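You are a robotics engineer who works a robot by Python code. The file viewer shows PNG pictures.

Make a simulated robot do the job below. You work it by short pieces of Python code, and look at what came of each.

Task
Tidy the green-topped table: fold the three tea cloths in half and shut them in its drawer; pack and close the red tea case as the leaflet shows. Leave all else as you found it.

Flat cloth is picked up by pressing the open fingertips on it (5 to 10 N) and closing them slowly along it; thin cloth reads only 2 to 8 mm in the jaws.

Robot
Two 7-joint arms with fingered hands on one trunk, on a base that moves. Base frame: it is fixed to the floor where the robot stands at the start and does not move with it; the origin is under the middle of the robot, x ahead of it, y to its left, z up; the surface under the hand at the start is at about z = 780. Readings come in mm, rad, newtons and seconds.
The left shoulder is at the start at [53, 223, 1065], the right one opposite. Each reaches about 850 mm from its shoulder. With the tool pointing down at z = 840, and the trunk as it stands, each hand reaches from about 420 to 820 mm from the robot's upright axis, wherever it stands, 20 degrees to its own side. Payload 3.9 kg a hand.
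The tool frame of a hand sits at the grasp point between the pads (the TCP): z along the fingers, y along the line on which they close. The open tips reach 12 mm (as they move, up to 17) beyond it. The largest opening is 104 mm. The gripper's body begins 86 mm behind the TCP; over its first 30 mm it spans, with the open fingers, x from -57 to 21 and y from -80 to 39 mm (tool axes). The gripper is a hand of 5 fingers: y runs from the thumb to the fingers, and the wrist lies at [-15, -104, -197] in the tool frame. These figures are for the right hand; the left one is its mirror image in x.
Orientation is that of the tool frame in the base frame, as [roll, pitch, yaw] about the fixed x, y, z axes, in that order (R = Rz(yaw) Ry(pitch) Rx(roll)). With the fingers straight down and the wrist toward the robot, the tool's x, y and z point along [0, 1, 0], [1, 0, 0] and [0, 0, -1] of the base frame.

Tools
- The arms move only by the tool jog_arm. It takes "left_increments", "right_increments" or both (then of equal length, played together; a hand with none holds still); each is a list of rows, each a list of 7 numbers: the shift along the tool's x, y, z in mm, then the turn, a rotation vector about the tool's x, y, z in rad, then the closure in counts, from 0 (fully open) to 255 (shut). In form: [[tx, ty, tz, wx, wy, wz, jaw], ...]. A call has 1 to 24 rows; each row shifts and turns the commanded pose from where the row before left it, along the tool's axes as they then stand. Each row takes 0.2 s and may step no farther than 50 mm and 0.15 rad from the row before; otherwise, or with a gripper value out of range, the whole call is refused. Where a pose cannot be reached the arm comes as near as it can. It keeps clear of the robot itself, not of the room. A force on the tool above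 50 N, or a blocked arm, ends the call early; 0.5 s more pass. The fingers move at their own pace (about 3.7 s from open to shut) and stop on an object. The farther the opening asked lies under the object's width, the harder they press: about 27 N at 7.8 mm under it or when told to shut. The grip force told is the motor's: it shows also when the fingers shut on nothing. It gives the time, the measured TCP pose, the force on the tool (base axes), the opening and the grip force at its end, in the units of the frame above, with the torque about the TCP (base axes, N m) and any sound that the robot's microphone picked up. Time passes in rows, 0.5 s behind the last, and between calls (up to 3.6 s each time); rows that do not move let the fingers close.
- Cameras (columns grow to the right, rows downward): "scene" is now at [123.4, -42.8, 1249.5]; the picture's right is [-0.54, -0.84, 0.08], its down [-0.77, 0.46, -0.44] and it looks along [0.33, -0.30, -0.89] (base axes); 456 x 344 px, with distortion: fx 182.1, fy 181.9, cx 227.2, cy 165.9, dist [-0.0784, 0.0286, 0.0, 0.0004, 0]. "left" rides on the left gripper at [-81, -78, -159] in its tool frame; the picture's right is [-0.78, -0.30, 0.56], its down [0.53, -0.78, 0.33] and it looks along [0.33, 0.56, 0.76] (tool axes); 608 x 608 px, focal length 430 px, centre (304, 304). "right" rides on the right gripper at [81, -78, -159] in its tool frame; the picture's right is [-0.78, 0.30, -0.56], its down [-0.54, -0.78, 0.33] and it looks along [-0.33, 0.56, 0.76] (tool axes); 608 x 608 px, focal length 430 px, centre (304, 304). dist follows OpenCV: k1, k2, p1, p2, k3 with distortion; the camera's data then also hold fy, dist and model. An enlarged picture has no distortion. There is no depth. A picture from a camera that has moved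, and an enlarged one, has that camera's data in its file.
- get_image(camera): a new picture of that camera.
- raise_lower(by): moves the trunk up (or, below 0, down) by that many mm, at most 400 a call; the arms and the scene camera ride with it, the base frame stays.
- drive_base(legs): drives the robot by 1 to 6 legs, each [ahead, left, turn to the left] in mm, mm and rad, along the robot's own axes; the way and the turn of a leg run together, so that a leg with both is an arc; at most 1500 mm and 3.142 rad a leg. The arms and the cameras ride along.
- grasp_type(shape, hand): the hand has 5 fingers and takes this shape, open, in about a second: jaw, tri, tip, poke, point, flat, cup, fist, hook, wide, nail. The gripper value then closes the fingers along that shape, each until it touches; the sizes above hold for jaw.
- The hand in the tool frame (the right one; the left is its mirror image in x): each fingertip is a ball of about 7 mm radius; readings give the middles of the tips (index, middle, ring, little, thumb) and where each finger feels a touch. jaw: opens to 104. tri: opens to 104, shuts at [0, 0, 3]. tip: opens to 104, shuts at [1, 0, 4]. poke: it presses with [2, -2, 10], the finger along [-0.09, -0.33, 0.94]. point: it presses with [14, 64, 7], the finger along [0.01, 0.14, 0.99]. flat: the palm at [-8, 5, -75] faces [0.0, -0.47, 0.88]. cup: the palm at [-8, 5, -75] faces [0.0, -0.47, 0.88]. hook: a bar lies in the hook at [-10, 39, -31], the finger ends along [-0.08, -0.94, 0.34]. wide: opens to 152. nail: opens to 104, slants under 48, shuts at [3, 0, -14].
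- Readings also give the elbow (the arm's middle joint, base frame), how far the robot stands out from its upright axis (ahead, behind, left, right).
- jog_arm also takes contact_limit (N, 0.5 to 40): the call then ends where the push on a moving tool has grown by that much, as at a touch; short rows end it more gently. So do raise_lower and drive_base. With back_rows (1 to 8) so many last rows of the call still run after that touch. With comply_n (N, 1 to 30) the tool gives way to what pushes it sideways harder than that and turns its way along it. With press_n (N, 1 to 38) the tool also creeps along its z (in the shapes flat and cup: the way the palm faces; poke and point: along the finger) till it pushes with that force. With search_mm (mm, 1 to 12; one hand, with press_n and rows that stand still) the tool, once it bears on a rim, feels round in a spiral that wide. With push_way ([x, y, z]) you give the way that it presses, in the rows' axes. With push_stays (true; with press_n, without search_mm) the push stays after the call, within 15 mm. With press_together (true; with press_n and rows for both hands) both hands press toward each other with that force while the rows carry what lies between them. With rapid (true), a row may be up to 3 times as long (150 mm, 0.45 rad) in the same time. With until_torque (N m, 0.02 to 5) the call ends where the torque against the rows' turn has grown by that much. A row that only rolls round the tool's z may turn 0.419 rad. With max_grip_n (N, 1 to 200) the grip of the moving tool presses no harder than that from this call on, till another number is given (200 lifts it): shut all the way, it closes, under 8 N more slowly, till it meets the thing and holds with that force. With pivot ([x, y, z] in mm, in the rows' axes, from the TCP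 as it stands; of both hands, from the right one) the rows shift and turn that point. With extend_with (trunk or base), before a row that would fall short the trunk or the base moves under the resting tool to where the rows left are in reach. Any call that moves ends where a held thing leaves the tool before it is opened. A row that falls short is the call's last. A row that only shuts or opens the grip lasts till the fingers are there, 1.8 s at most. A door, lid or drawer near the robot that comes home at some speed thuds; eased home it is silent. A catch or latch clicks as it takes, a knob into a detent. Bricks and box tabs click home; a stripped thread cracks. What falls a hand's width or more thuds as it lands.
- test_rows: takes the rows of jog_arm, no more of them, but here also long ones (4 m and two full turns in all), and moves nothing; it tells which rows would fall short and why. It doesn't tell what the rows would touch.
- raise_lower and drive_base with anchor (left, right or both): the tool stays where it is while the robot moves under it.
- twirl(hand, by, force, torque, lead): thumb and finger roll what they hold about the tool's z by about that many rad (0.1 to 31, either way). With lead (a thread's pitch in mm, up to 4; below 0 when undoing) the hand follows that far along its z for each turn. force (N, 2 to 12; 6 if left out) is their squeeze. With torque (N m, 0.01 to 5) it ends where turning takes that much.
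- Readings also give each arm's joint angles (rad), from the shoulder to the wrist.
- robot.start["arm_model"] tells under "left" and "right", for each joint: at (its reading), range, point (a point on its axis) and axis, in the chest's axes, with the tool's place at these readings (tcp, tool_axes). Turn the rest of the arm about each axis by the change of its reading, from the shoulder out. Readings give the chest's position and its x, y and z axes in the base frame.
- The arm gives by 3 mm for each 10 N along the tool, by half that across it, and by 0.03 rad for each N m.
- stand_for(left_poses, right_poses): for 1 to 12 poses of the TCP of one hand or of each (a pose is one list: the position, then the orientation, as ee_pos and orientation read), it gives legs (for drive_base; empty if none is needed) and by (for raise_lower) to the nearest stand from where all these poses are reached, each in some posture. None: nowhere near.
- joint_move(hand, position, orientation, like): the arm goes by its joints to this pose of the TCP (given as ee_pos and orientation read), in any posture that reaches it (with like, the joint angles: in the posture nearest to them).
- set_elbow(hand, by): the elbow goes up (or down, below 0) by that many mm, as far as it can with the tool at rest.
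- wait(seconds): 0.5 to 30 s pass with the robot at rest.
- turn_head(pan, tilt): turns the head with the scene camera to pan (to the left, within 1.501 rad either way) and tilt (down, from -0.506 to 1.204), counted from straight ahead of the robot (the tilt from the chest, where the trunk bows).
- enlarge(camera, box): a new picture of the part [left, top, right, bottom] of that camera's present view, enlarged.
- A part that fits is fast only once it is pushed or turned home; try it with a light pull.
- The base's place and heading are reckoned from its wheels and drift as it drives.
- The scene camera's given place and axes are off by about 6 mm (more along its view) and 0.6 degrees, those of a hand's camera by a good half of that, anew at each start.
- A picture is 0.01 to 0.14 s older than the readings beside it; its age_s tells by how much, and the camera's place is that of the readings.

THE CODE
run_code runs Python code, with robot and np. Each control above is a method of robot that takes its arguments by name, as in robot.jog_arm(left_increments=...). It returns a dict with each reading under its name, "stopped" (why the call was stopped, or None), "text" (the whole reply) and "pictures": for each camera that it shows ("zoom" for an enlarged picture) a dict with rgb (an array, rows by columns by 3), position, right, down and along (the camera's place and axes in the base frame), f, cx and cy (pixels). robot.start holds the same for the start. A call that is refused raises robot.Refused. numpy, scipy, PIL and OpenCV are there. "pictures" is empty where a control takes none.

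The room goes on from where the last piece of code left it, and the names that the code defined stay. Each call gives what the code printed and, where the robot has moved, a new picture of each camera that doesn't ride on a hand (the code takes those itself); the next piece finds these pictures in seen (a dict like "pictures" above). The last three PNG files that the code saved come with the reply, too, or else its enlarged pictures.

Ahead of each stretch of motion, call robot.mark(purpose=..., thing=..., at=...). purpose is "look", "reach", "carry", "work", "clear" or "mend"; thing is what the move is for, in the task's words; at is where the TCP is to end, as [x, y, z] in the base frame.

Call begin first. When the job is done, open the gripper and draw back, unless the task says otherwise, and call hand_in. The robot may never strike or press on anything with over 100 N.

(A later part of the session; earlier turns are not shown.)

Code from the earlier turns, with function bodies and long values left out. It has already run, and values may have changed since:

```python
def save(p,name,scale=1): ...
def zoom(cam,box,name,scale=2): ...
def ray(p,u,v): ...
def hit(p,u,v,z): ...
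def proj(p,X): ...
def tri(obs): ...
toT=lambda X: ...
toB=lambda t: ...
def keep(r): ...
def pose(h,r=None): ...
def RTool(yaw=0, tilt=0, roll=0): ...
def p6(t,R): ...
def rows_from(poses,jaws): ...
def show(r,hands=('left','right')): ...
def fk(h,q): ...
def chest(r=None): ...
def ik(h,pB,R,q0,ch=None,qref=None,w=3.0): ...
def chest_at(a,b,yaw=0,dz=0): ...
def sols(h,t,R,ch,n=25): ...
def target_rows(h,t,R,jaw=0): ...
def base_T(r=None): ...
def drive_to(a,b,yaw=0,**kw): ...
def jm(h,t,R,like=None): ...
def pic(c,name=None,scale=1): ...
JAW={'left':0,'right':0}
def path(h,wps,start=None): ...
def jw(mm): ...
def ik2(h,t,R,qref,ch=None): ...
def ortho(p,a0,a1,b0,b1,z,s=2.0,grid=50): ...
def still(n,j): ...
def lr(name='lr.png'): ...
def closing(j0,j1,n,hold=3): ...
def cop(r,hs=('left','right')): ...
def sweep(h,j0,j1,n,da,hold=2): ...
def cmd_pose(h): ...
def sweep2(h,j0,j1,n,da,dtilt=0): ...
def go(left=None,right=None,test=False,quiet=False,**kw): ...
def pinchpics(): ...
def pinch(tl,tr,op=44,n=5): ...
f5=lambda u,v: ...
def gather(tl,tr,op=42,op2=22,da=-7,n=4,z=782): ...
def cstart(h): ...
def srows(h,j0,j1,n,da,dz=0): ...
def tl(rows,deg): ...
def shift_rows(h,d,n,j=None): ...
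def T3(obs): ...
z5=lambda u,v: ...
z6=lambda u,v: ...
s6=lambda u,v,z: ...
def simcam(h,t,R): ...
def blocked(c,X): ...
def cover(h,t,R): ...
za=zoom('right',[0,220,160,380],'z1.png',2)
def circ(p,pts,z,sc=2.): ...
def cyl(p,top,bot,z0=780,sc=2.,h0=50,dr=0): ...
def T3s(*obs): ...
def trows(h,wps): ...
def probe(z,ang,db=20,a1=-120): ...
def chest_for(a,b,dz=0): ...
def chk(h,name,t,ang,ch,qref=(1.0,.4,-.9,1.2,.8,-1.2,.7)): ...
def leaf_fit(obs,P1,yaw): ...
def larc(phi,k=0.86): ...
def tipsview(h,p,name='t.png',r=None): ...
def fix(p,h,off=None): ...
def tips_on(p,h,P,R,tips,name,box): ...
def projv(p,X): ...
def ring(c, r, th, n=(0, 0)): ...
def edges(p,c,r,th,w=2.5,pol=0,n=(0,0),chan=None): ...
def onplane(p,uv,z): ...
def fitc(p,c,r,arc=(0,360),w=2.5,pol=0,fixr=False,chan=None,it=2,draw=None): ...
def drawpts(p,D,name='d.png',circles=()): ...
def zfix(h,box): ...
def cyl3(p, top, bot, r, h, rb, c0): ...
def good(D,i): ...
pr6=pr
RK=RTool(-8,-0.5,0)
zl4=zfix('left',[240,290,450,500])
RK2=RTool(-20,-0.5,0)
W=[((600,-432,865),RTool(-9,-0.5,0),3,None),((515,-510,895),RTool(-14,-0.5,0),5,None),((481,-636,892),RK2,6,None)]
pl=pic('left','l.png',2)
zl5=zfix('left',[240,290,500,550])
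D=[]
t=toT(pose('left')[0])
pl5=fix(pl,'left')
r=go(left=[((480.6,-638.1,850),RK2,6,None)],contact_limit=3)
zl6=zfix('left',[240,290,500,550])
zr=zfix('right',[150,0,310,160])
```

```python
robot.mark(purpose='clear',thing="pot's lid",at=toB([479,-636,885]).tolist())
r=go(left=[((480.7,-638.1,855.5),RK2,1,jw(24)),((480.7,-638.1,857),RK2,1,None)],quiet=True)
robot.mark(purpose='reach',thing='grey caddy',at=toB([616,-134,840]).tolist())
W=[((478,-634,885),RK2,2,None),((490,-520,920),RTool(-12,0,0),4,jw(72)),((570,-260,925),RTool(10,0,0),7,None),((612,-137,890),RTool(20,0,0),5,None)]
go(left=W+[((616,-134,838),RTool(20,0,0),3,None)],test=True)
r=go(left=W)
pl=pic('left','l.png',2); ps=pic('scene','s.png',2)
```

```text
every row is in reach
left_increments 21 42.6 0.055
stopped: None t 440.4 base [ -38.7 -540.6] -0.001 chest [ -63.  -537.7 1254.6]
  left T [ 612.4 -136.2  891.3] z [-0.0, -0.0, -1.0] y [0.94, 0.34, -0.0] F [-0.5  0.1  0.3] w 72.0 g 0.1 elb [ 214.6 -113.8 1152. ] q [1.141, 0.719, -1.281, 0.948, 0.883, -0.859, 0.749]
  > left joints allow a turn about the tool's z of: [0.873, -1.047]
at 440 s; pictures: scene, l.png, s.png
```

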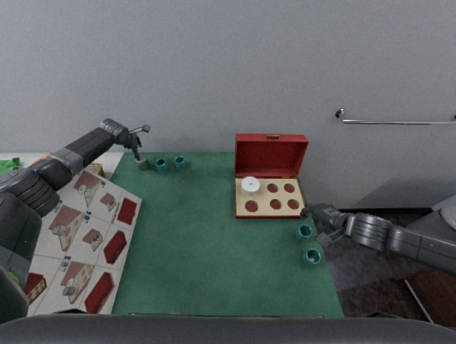

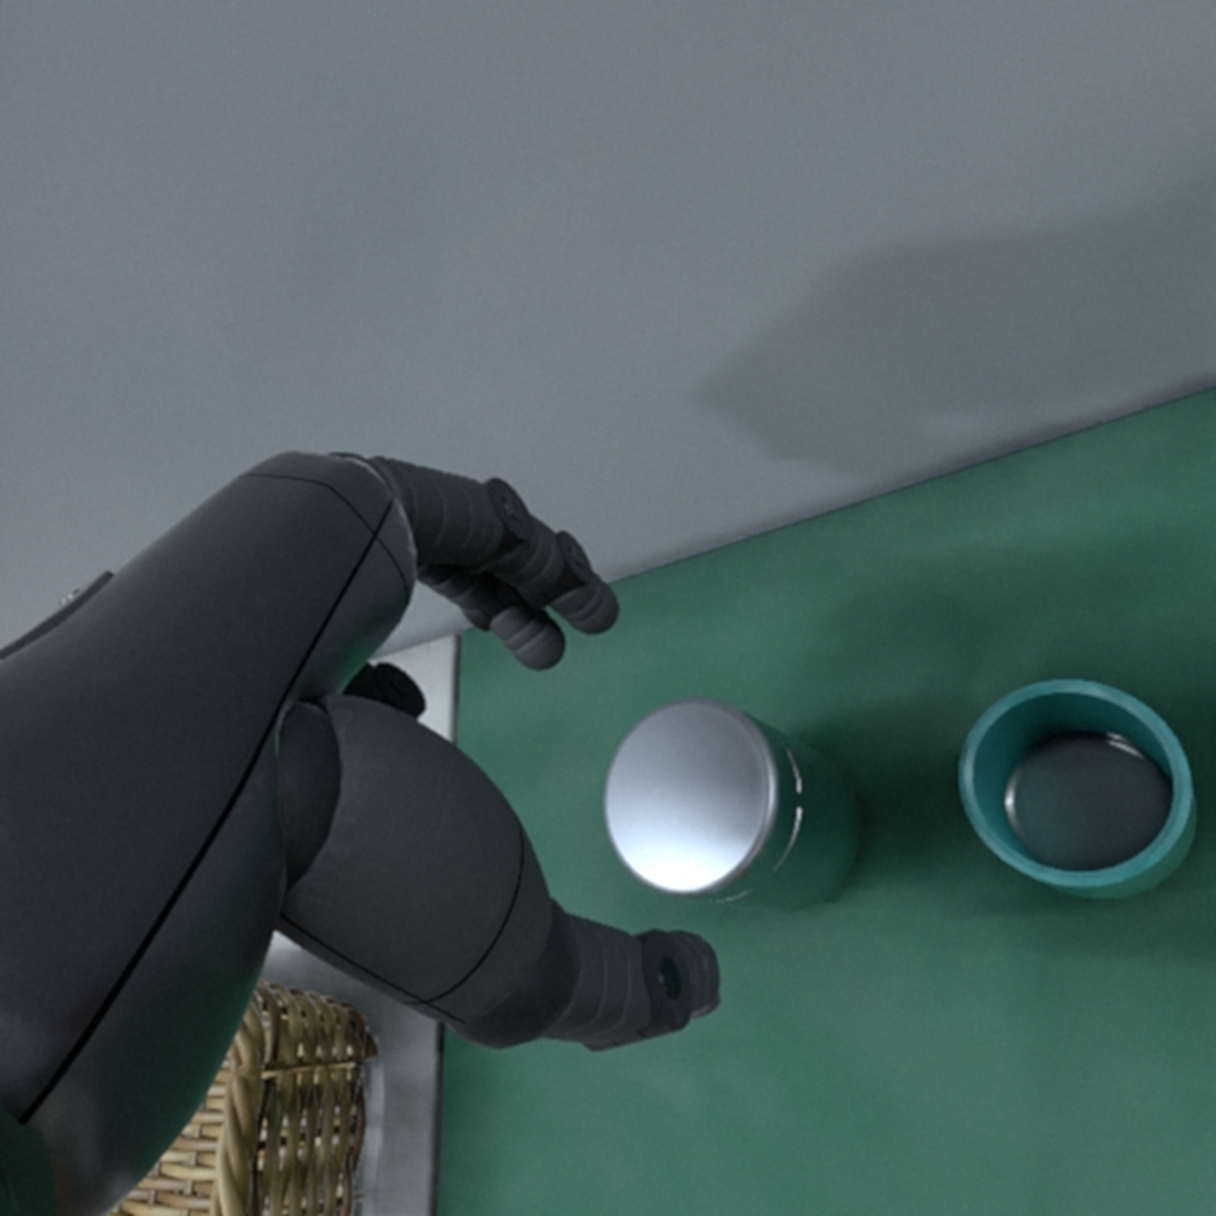

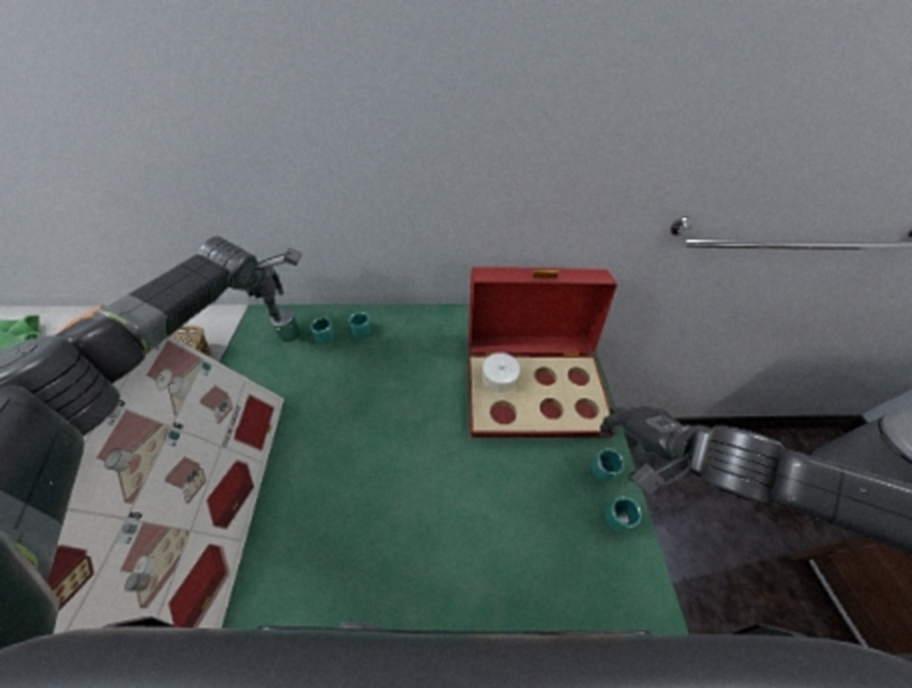

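```python
pl6=fix(pl,'left'); zc1=zfix('left',[290,330,450,490]); zaf=fix(za,'right')
for zz in (840,843,846,849):
    print(zz,fitc(zc1,(616,-134,zz),26,w=4,arc=(-30,170),pol=0)[:3],fitc(zaf,(616,-134,zz),26,w=4,arc=(-90,120))[:3])
for zz in (820,822,824): print('A',zz,fitc(pl6,(612,-220,zz),24.2,w=4,pol=-1)[:3],fitc(zaf,(612,-220,zz),24.2,w=4,pol=-1)[:3])
D=[]; fitc(zc1,(616,-134,845),26,w=4,arc=(-30,170),pol=0,draw=D)
drawpts(zc1,D,circles=[((615,-134,780),26,(255,0,0)),((615,-134,830),26,(0,255,255))])
```

```text
840 (array([ 617.3, -129.8,  840. ]), np.float64(26.49), 54) (array([ 618. , -130.3,  840. ]), np.float64(26.29), 40)
843 (array([ 616.6, -131.4,  843. ]), np.float64(26.12), 53) (array([ 616.6, -132.8,  843. ]), np.float64(26.13), 36)
846 (array([ 615.9, -133. ,  846. ]), np.float64(25.75), 53) (array([ 616.1, -134.2,  846. ]), np.float64(24.86), 58)
849 (array([ 615.2, -134.6,  849. ]), np.float64(25.37), 52) (array([ 614.6, -136.6,  849. ]), np.float64(24.7), 59)
A 820 (array([ 611.2, -220.3,  820. ]), np.float64(24.28), 116) (array([ 613.4, -221.3,  820. ]), np.float64(24.02), 105)
A 822 (array([ 610.8, -220.5,  822. ]), np.float64(24.06), 116) (array([ 612.5, -222.5,  822. ]), np.float64(23.92), 105)
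A 824 (array([ 610.4, -220.7,  824. ]), np.float64(23.85), 116) (array([ 611.6, -223.7,  824. ]), np.float64(23.83), 105)
at 440 s; pictures: d.png
```

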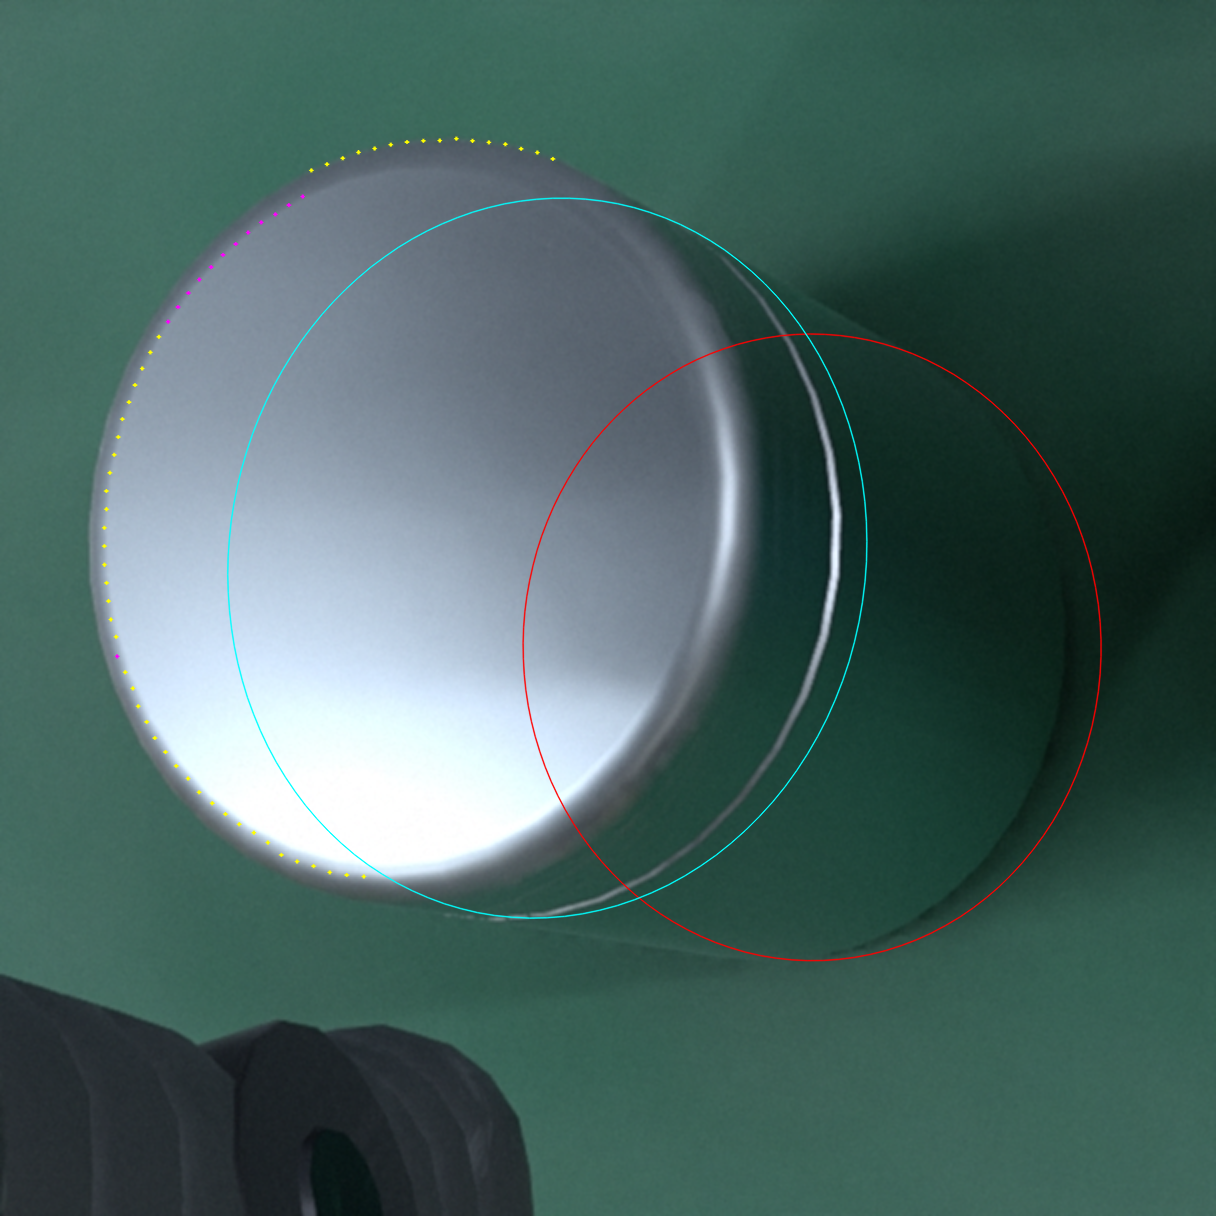

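```python
print(cyl(zc1,[(456,139),(90,540),(410,902),(200,270),(160,765),(553,159)],[(1066,620),(1030,790),(930,912),(850,952)],z0=782.5,h0=60,dr=0.6))
RC=RTool(20,1,0)
r=go(left=[((615.3,-132.2,862),RC,2,None),((615.6,-132,829.5),RC,3,jw(68))])
r=keep(robot.jog_arm(left_increments=still(1,jw(40)),max_grip_n=10)); JAW['left']=jw(40); show(r,['left']); print(r['left_fingertips'])
zc2=zfix('left',[210,290,420,500]); rc0=r; drawpts(zc2,[])
```

```text
(array([ 615.3, -132.2,   26.6,   62.5]), np.float64(0.48))
stopped: None t 441.9 base [ -38.7 -540.6] -0.001 chest [ -63.2 -538.  1255.3]
  left T [ 615.8 -132.1  829.9] z [0.02, 0.01, -1.0] y [0.94, 0.34, 0.02] F [-0.4  0.2  0.6] w 68.1 g 0.1 elb [ 223.  -139.7 1127. ] q [1.075, 0.623, -1.323, 0.756, 0.86, -0.688, 0.756]
  > left joints allow a turn about the tool's z of: [0.175, -0.698]
stopped: None t 443.3 base [ -38.7 -540.6] -0.001 chest [ -63.3 -537.8 1255.3]
  left T [ 615.9 -131.9  829.5] z [0.02, 0.01, -1.0] y [0.94, 0.34, 0.02] F [-0.2  0.5  0.5] w 47.1 g 10.3 elb [ 223.2 -140.7 1127. ] q [1.075, 0.621, -1.323, 0.752, 0.86, -0.688, 0.754]
  > left_mean force: [-0.17, 0.4, 0.42]
  > left_touch: [[-7.6, 25.4, 3.7], [6.9, 26.0, 5.2], -, -, [1.3, -27.8, 3.3]]
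  > right_mean force: [0.13, -0.49, 0.52]
  > left joints allow a turn about the tool's z of: [0.175, -0.698]
[[-8.9, 30.0, 4.2], [9.0, 30.8, 4.4], [24.8, -6.8, -59.4], [35.6, -8.6, -65.5], [0.0, -32.2, 3.5]]
at 443 s; pictures: scene, d.png
```

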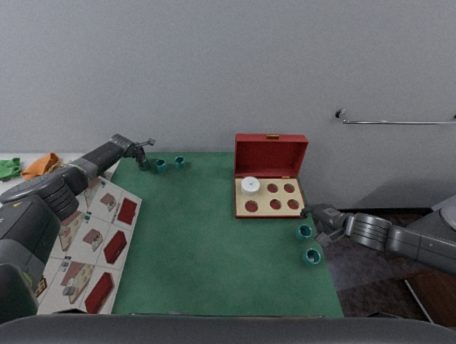

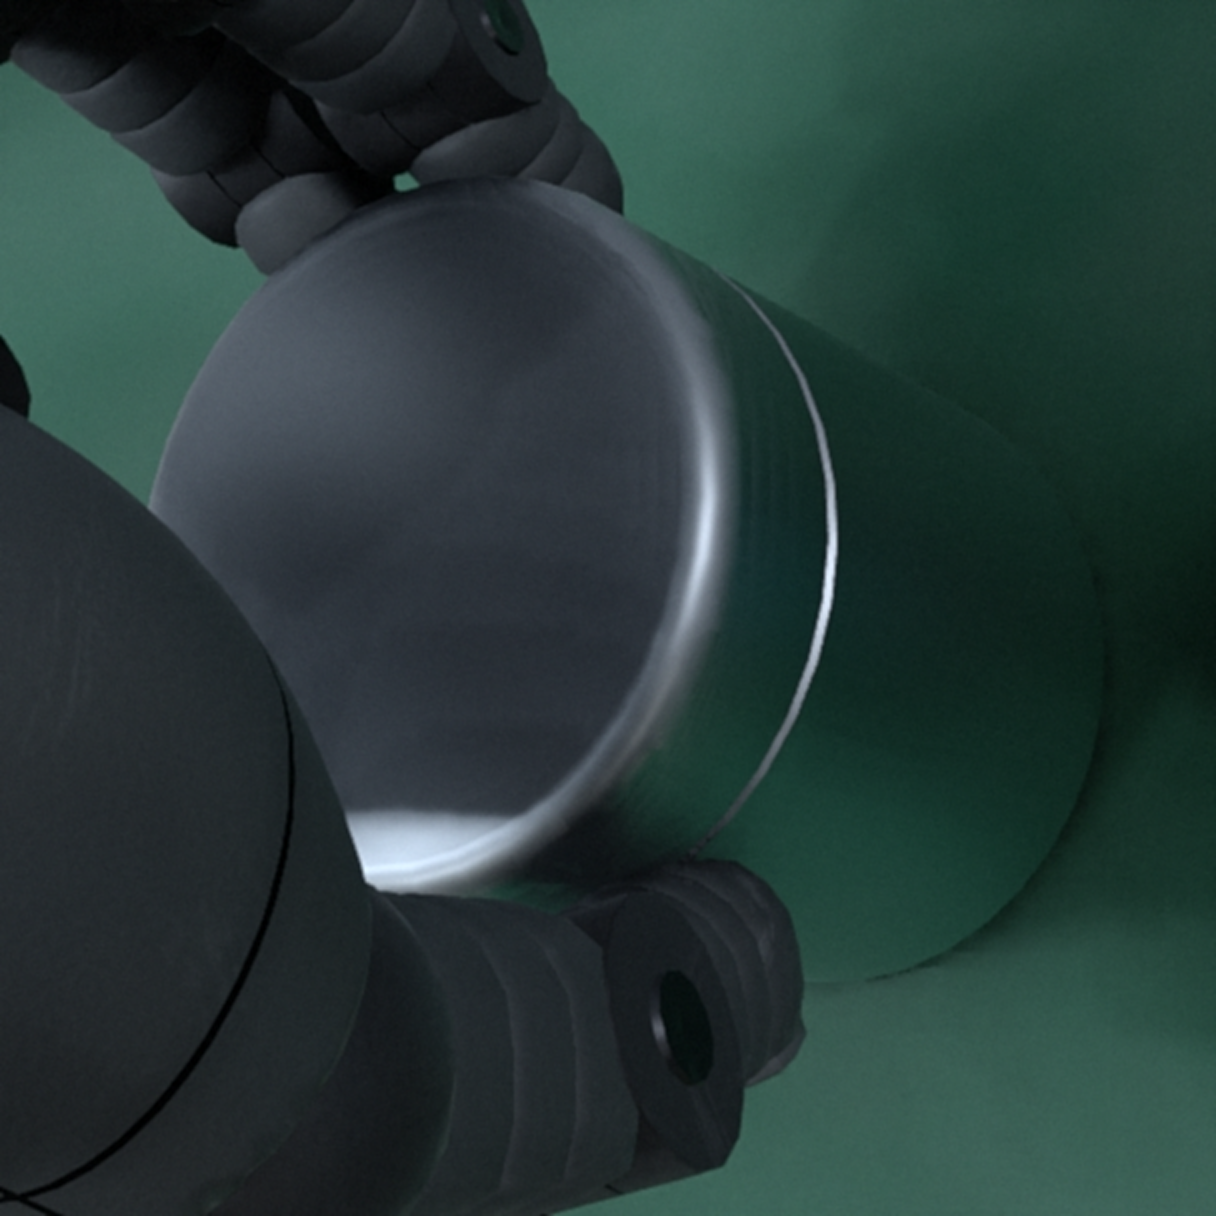

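```python
p6f=fix(pr6,'right')
for zz in (803,805,807):
    print(zz,'caddy hole',fitc(pl5,(397,-640,zz),27.6,w=3,pol=1)[:3],fitc(p6f,(397,-640,zz),27.6,w=3,pol=1)[:3])
    print(zz,'BL',fitc(pl5,(484,-739,zz),24.8,w=3,pol=1)[:3],fitc(p6f,(484,-739,zz),24.8,w=3,pol=1)[:3])
robot.mark(purpose='carry',thing='grey caddy, into the front-left hole',at=toB([397,-639,834.5]).tolist())
RC2=RTool(-42,1,0)
W=[((607,-138,880),RC,3,None),((555,-250,912),RTool(6,1,0),4,None),((440,-500,908),RTool(-26,1,0),8,None),((396,-638,880),RC2,6,None)]
r=go(left=W)
zc3=zfix('left',[210,290,500,580]); drawpts(zc3,[])
```

```text
803 caddy hole (array([ 396.5, -639.4,  803. ]), np.float64(27.76), 117) (array([ 394.7, -641.8,  803. ]), np.float64(27.58), 95)
803 BL (array([ 485. , -738.7,  803. ]), np.float64(24.7), 116) (array([ 483.2, -740.2,  803. ]), np.float64(24.49), 82)
805 caddy hole (array([ 396.3, -639.8,  805. ]), np.float64(27.53), 117) (array([ 392.9, -642.8,  805. ]), np.float64(27.3), 108)
805 BL (array([ 484.1, -738.3,  805. ]), np.float64(24.5), 117) (array([ 480.5, -740.4,  805. ]), np.float64(24.28), 90)
807 caddy hole (array([ 396.2, -640.2,  807. ]), np.float64(27.31), 117) (array([ 391., -644.,  807.]), np.float64(27.04), 107)
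807 BL (array([ 483.2, -737.9,  807. ]), np.float64(24.3), 116) (array([ 478.7, -740.5,  807. ]), np.float64(24.2), 104)
stopped: None t 448.5 base [ -38.7 -540.6] -0.001 chest [ -63.7 -539.9 1255.1]
  left T [ 397.3 -639.1  880.3] z [0.01, -0.01, -1.0] y [0.75, -0.67, 0.01] F [-0.2  0.3 -0.9] w 46.8 g 9.7 elb [ 261.8 -259.3 1103. ] q [1.08, 0.232, -1.543, 1.634, 0.616, -1.023, 0.831]
  > left_touch: [[-7.7, 24.7, 4.0], [6.8, 26.3, 3.3], -, -, [-0.1, -27.4, 2.6]]
  > left joints allow a turn about the tool's z of: [2.094, -1.92]
at 449 s; pictures: scene, d.png
```

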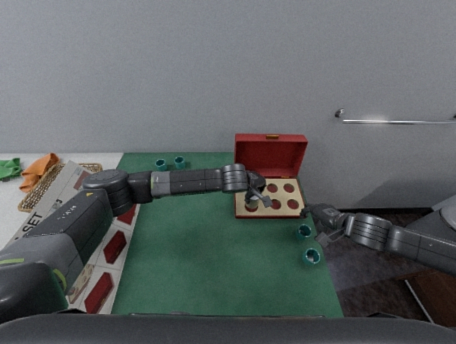

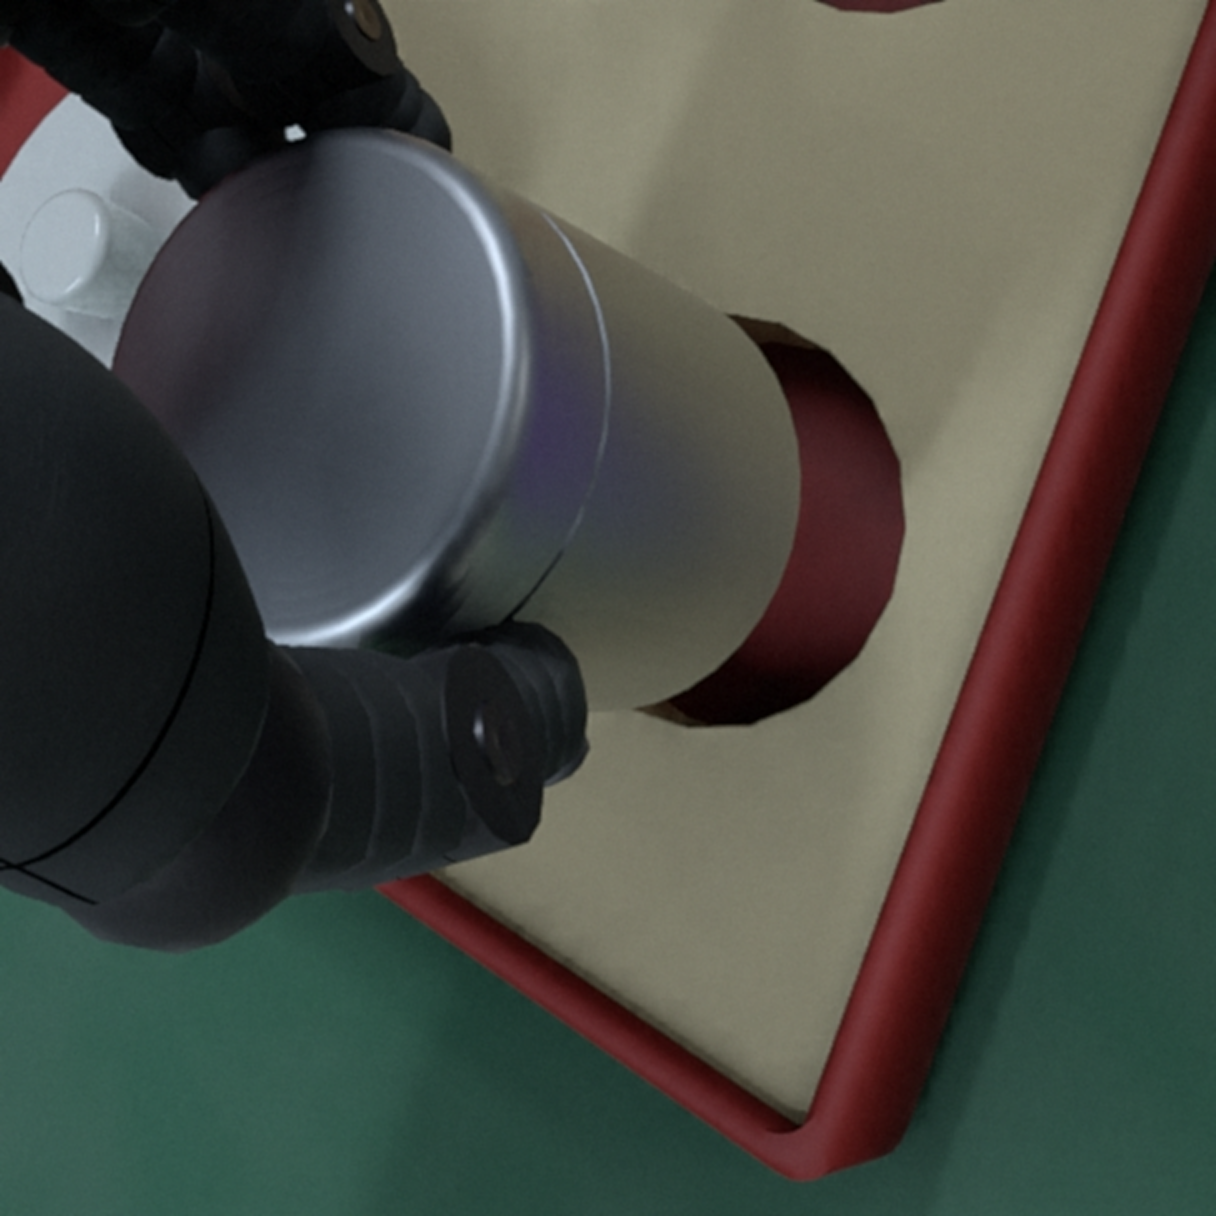

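```python
t=toT(pose('left')[0]); D=[]
for zz in (803,805): print('hole',zz,fitc(zc3,(396.5,-639.5,zz),27.6,arc=(100,275),w=2.5,pol=1,draw=D if zz==805 else None),fitc(zc3,(396.5,-639.5,zz),27.6,arc=(100,275),w=2.5,pol=1,fixr=True)[0])
zb_=t[2]-49.5+2.5
print('foot',fitc(zc3,(t[0],t[1],zb_),26,arc=(105,265),w=2.5,pol=0,draw=D),fitc(zc3,(t[0],t[1],zb_),26,arc=(105,265),w=2.5,pol=0,fixr=True)[0])
print('top',fitc(zc3,(t[0],t[1],t[2]+15.5),26.6,arc=(-85,20),w=2,pol=0,draw=D,fixr=True))
print(t); drawpts(zc3,D)
```

```text
hole 803 (array([ 395.8, -639.5,  803. ]), np.float64(27.8), 59, 59, 0.12) [ 395.6 -639.5  803. ]
hole 805 (array([ 394.8, -639.6,  805. ]), np.float64(27.57), 59, 59, 0.12) [ 394.9 -639.6  805. ]
foot (array([ 395.9, -638.1,  833.3]), np.float64(26.71), 49, 54, 0.07) [ 395.1 -638.3  833.3]
top (array([ 395.1, -638.1,  895.8]), 26.6, 27, 35, 0.12)
[ 397.3 -639.1  880.3]
at 449 s; pictures: d.png
```

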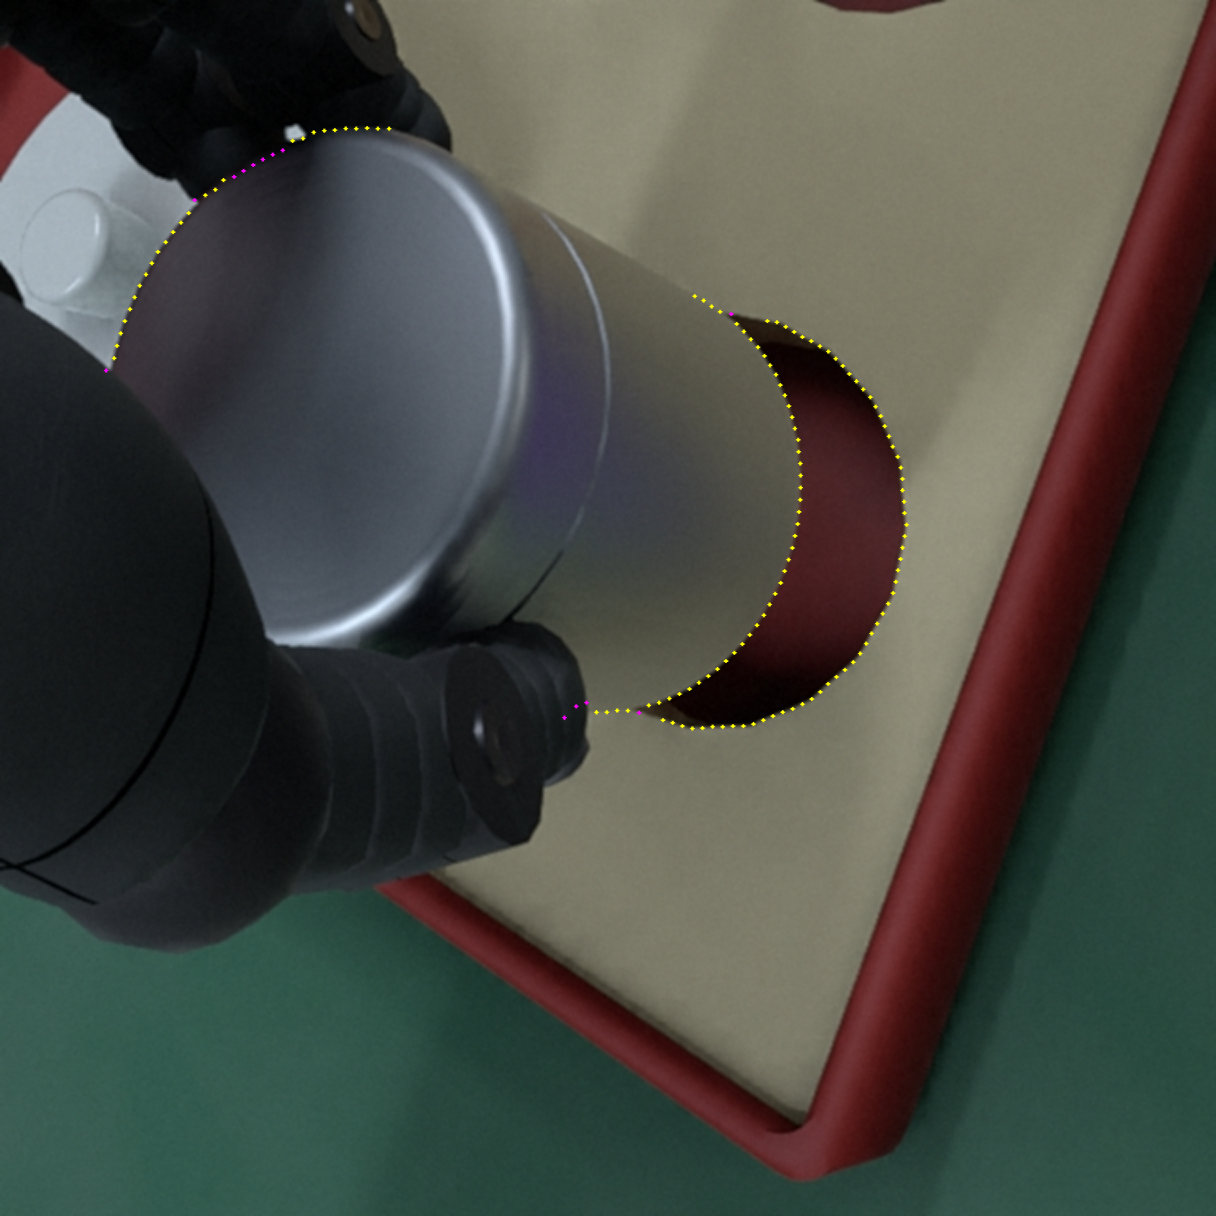

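```python
r=go(left=[((396.8,-640.3,868),RC2,1,None),((396.8,-640.4,858),RC2,2,None)])
r=go(left=[((396.8,-640.4,831),RC2,8,None)],contact_limit=5); print(r['left_ft_torque'])
zc4=zfix('left',[170,270,470,570]); drawpts(zc4,[])
```

```text
stopped: None t 449.6 base [ -38.7 -540.6] -0.001 chest [ -63.7 -539.8 1255.1]
  left T [ 397.3 -639.5  858.2] z [0.02, -0.01, -1.0] y [0.74, -0.67, 0.02] F [-0.1  0.2 -0.9] w 46.8 g 10.1 elb [ 256.2 -261.5 1092. ] q [1.044, 0.225, -1.56, 1.593, 0.574, -0.977, 0.822]
  > left_touch: [[-7.5, 25.1, 3.7], [6.4, 26.3, 4.0], -, -, [0.3, -27.0, 2.4]]
  > left joints allow a turn about the tool's z of: [1.92, -1.571]
stopped: stopped in row 8 (left hand): the force on the tool changed by as much as was asked; the commanded pose now lies on the row's line, as far along as the tool got t 452.1 base [ -38.7 -540.6] -0.001 chest [ -63.7 -539.9 1255. ]
  left T [ 397.7 -641.7  834.2] z [0.02, -0.02, -1.0] y [0.75, -0.67, 0.02] F [0.1 0.1 1.2] w 46.8 g 10.7 elb [ 248.9 -266.1 1079. ] q [0.997, 0.211, -1.566, 1.538, 0.532, -0.93, 0.824]
  > left_touch: [[-8.1, 25.3, 3.3], [7.5, 26.1, 4.0], -, -, [-0.1, -26.5, 2.8]]
  > left joints allow a turn about the tool's z of: [1.92, -1.571]
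  > stopped in row 8 (left hand): the force on the tool changed by as much as was asked; the commanded pose now lies on the row's line, as far along as the tool got
[0.0, 0.01, 0.01]
at 452 s; pictures: scene, d.png
```

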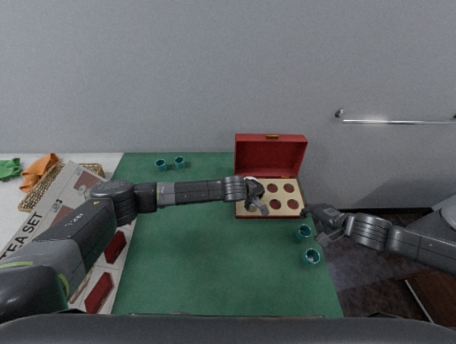

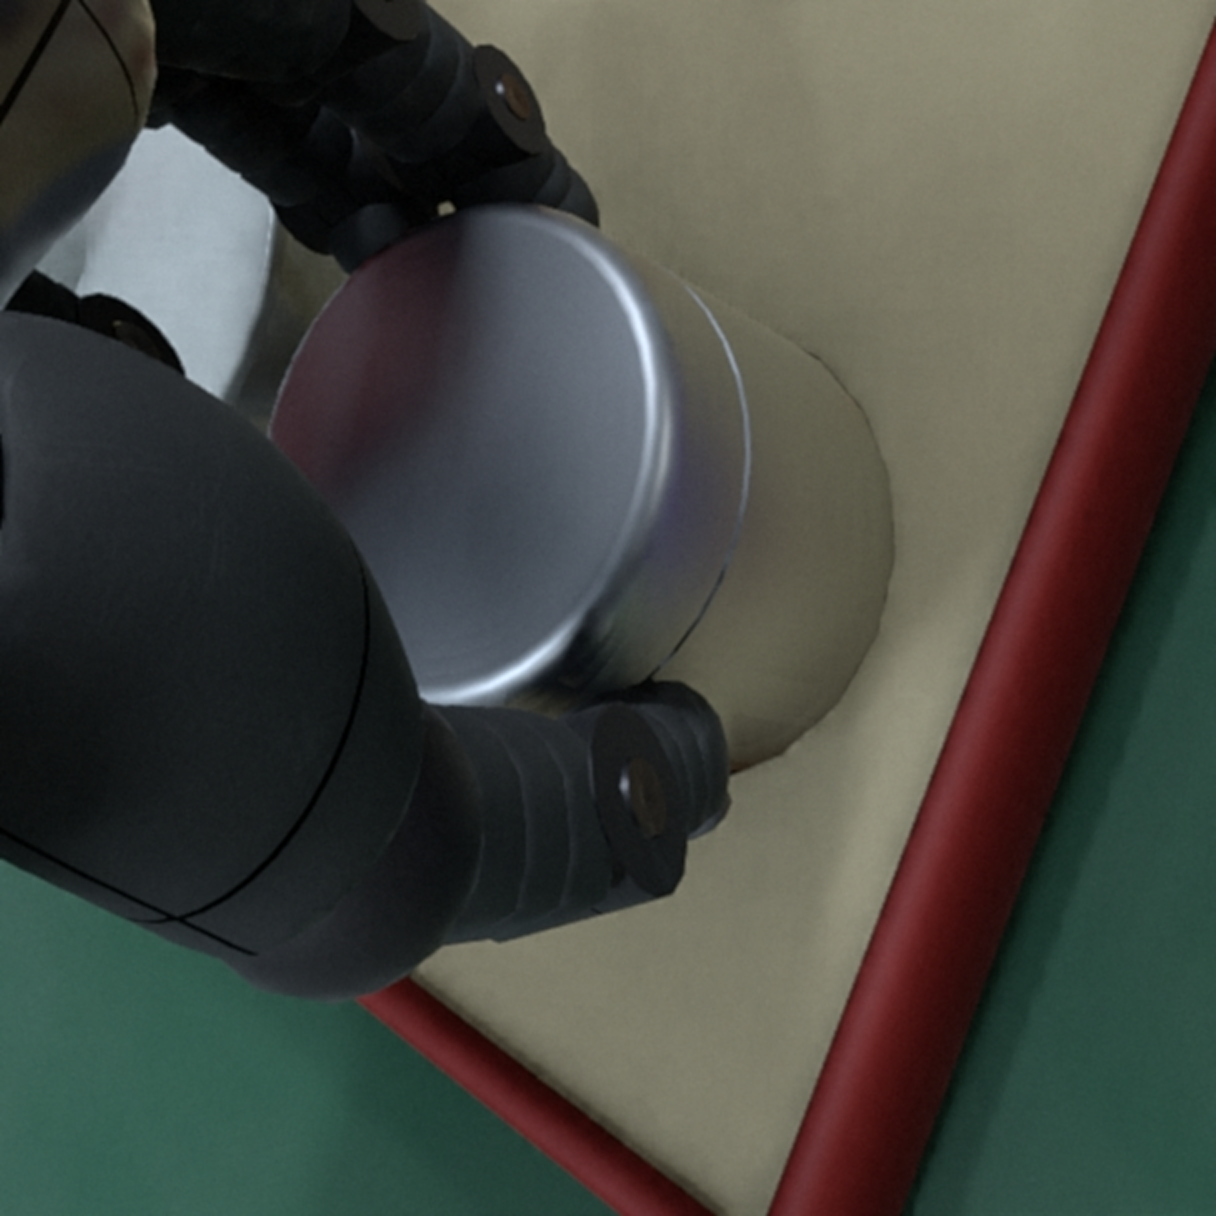

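```python
robot.mark(purpose='clear',thing='grey caddy',at=toB([397,-641,880]).tolist())
r=keep(robot.jog_arm(left_increments=still(1,jw(61)))); JAW['left']=jw(61)
robot.mark(purpose='reach',thing='cup at the back of the table',at=toB([611,-220.5,816.5]).tolist())
RA=RTool(8,1,0)
W=[((397,-641,880),RC2,3,None),((430,-540,905),RTool(-30,1,0),4,jw(68)),((560,-300,895),RTool(-2,1,0),7,None),((609,-222,858),RA,5,None)]
r=go(left=W)
zA=zfix('left',[270,310,470,510]); D=[]
cA=fitc(zA,(611,-220.5,822),24.1,w=3,pol=-1,draw=D); print(cA); drawpts(zA,D)
pl=fix(pic('left'),'left'); print('B',fitc(pl,(631,-309,822),24.1,w=4,pol=-1))
```

```text
stopped: None t 458.1 base [ -38.7 -540.6] -0.001 chest [ -63.3 -538.  1255.1]
  left T [ 609.6 -222.2  859.9] z [0.02, 0.0, -1.0] y [0.99, 0.14, 0.02] F [-0.4  0.1  0.3] w 67.3 g 0.1 elb [ 220.2 -131.1 1135. ] q [1.094, 0.654, -1.337, 1.04, 0.822, -0.775, 0.757]
  > left joints allow a turn about the tool's z of: [0.349, -1.222]
(array([ 611.4, -220.3,  822. ]), np.float64(24.07), 101, 120, 0.04)
B (array([ 629.4, -309.3,  822. ]), np.float64(24.11), 117, 120, 0.12)
at 458 s; pictures: scene, d.png
```

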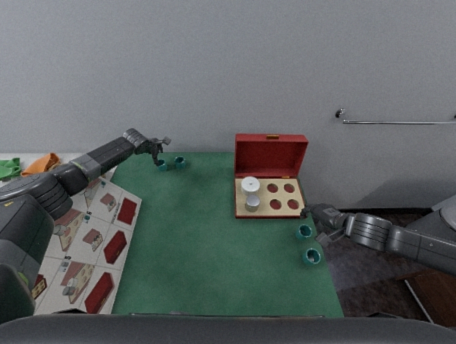

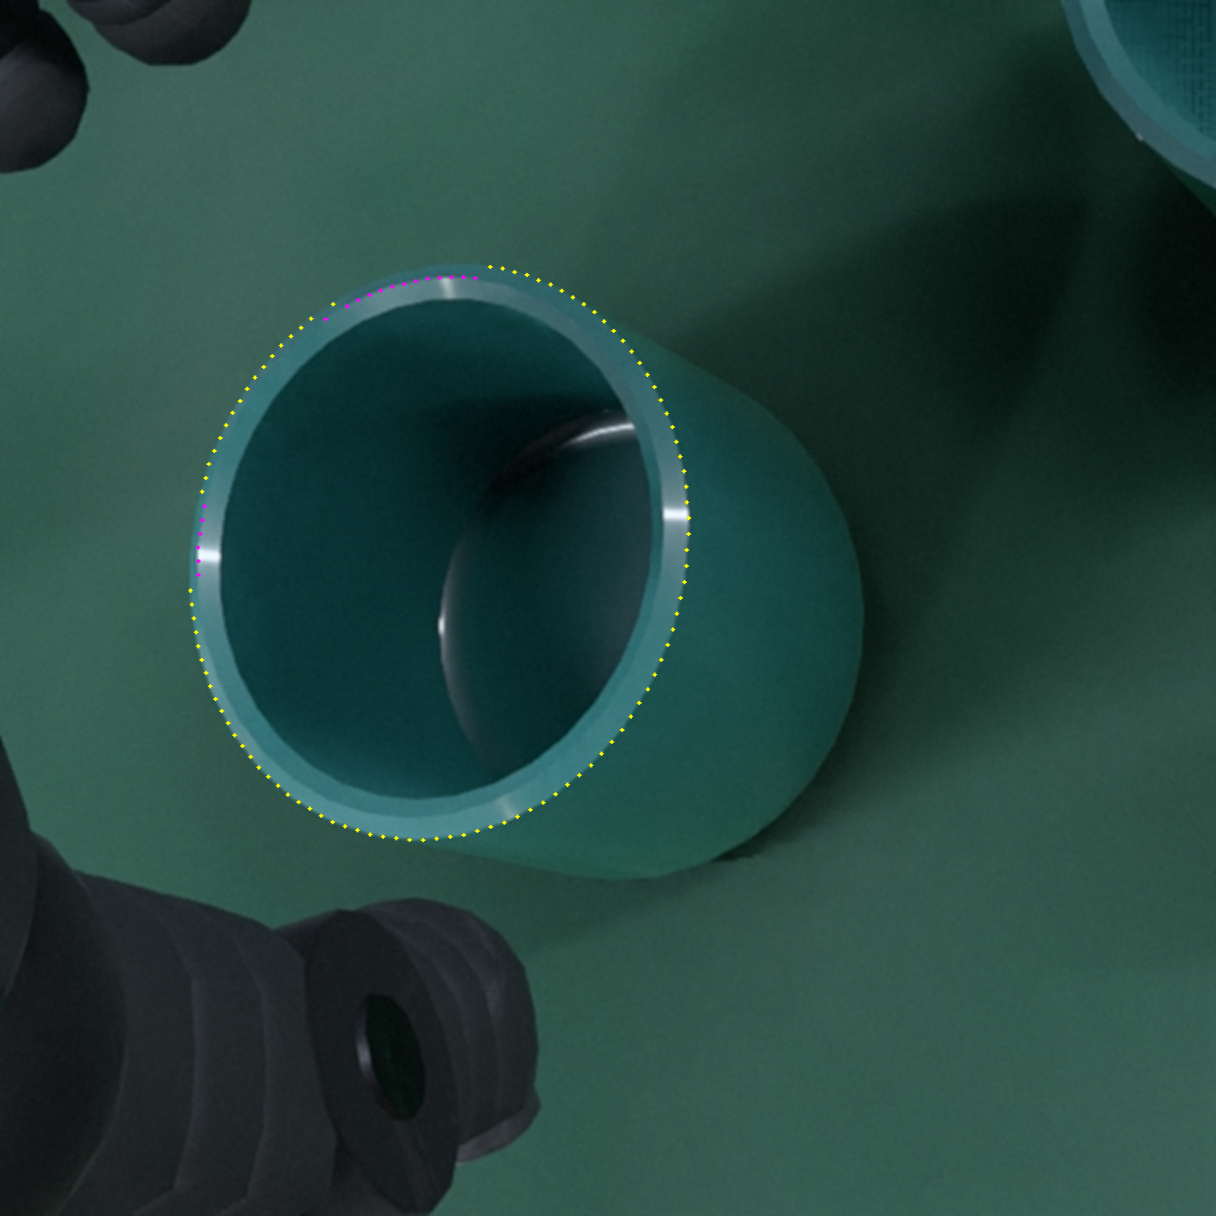

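```python
zC=zfix('right',[170,320,330,480]); D=[]
cC=fitc(zC,(285,-828,822),24.1,w=4,pol=-1,draw=D); print('C',cC)
zD=zfix('right',[60,470,230,608]); print('D',fitc(zD,(201,-832,822),24.1,w=4,pol=-1))
RRc=RTool(15,1,0); ca,cb=cC[0][:2]
r=go(left=[((611.2,-220.5,838),RA,2,None),((611.4,-220.3,816),RA,2,jw(64))],right=[((ca,cb,842),RRc,2,None),((ca,cb,816),RRc,2,jw(64))])
r=keep(robot.jog_arm(left_increments=still(1,jw(36)),right_increments=still(1,jw(36)),max_grip_n=8)); JAW['left']=JAW['right']=jw(36); show(r)
def cupfit(h,name=None):
    t=toT(pose(h)[0]); z=zfix(h,[220,290,420,490] if h=='left' else [200,290,400,490]); D=[]
    rim=fitc(z,(t[0],t[1],t[2]+6),24.1,w=3,pol=-1,draw=D)
    cam=toT(z['position']); ang=np.degrees(np.arctan2(cam[1]-t[1],cam[0]-t[0]))
    foot=fitc(z,(rim[0][0],rim[0][1],t[2]-33),23.6,arc=(ang-70,ang+70),w=2.5,pol=0,draw=D,fixr=True)
    print(h,'rim-TCP',(rim[0]-t).round(2),rim[1:],'foot-TCP',(foot[0]-t).round(2),foot[2:])
    if name: drawpts(z,D,name)
    return rim,foot,t
gA=cupfit('left','d.png'); gC=cupfit('right','e.png')
```

```text
C (array([ 286.8, -825.3,  822. ]), np.float64(24.02), 113, 120, 0.04)
D (array([ 200.5, -830.2,  822. ]), np.float64(24.07), 83, 87, 0.04)
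stopped: None t 459.3 base [ -38.7 -540.6] -0.001 chest [ -63.2 -538.1 1255.1]
  left T [ 611.3 -219.7  816.1] z [0.02, 0.0, -1.0] y [0.99, 0.14, 0.02] F [-0.4  0.4  0.3] w 64.7 g 0.0 elb [ 224.6 -152.6 1115. ] q [1.042, 0.579, -1.332, 0.883, 0.831, -0.677, 0.703]
  right T [ 287.1 -825.4  815.7] z [0.02, 0.0, -1.0] y [0.97, 0.26, 0.02] F [ 0.6 -0.2  0.8] w 64.7 g 0.0 elb [   11.9 -1070.2  1154. ] q [0.271, 1.288, -1.061, 2.136, 0.211, -0.681, 1.075]
  > left joints allow a turn about the tool's z of: [0.175, -1.047]
  > right joints allow a turn about the tool's z of: [1.571, -0.349]
stopped: None t 460.7 base [ -38.7 -540.6] -0.001 chest [ -63.3 -538.1 1255.1]
  left T [ 611.2 -219.7  816.5] z [0.02, 0.0, -1.0] y [0.99, 0.14, 0.02] F [-0.1  0.4  0.5] w 40.8 g 8.1 elb [ 224.4 -151.6 1115. ] q [1.042, 0.581, -1.333, 0.885, 0.829, -0.679, 0.705]
  right T [ 287.1 -825.5  816. ] z [0.02, 0.0, -1.0] y [0.97, 0.26, 0.02] F [-0.1 -0.3  0.6] w 41.1 g 8.1 elb [   11.9 -1070.2  1154. ] q [0.271, 1.288, -1.061, 2.136, 0.211, -0.681, 1.075]
  > left_mean force: [-0.3, 0.42, 0.34]
  > left_touch: [[-7.6, 22.2, 4.2], [7.7, 22.5, 3.1], -, -, [-0.8, -22.5, 3.2]]
  > right_mean force: [0.14, -0.39, 0.61]
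  > right_touch: [[7.0, 23.2, 4.4], [-8.1, 22.3, 3.4], -, -, [0.5, -23.7, 2.8]]
  > left joints allow a turn about the tool's z of: [0.175, -1.047]
  > right joints allow a turn about the tool's z of: [1.571, -0.349]
left rim-TCP [ 0.4 -1.4  6. ] (np.float64(23.78), 96, 118, 0.16) foot-TCP [  0.3  -0.7 -33. ] (45, 47, 0.1)
right rim-TCP [1.2 0.3 6. ] (np.float64(23.87), 99, 120, 0.16) foot-TCP [  0.9   0.1 -33. ] (44, 47, 0.09)
at 461 s; pictures: scene, d.png, e.png
```

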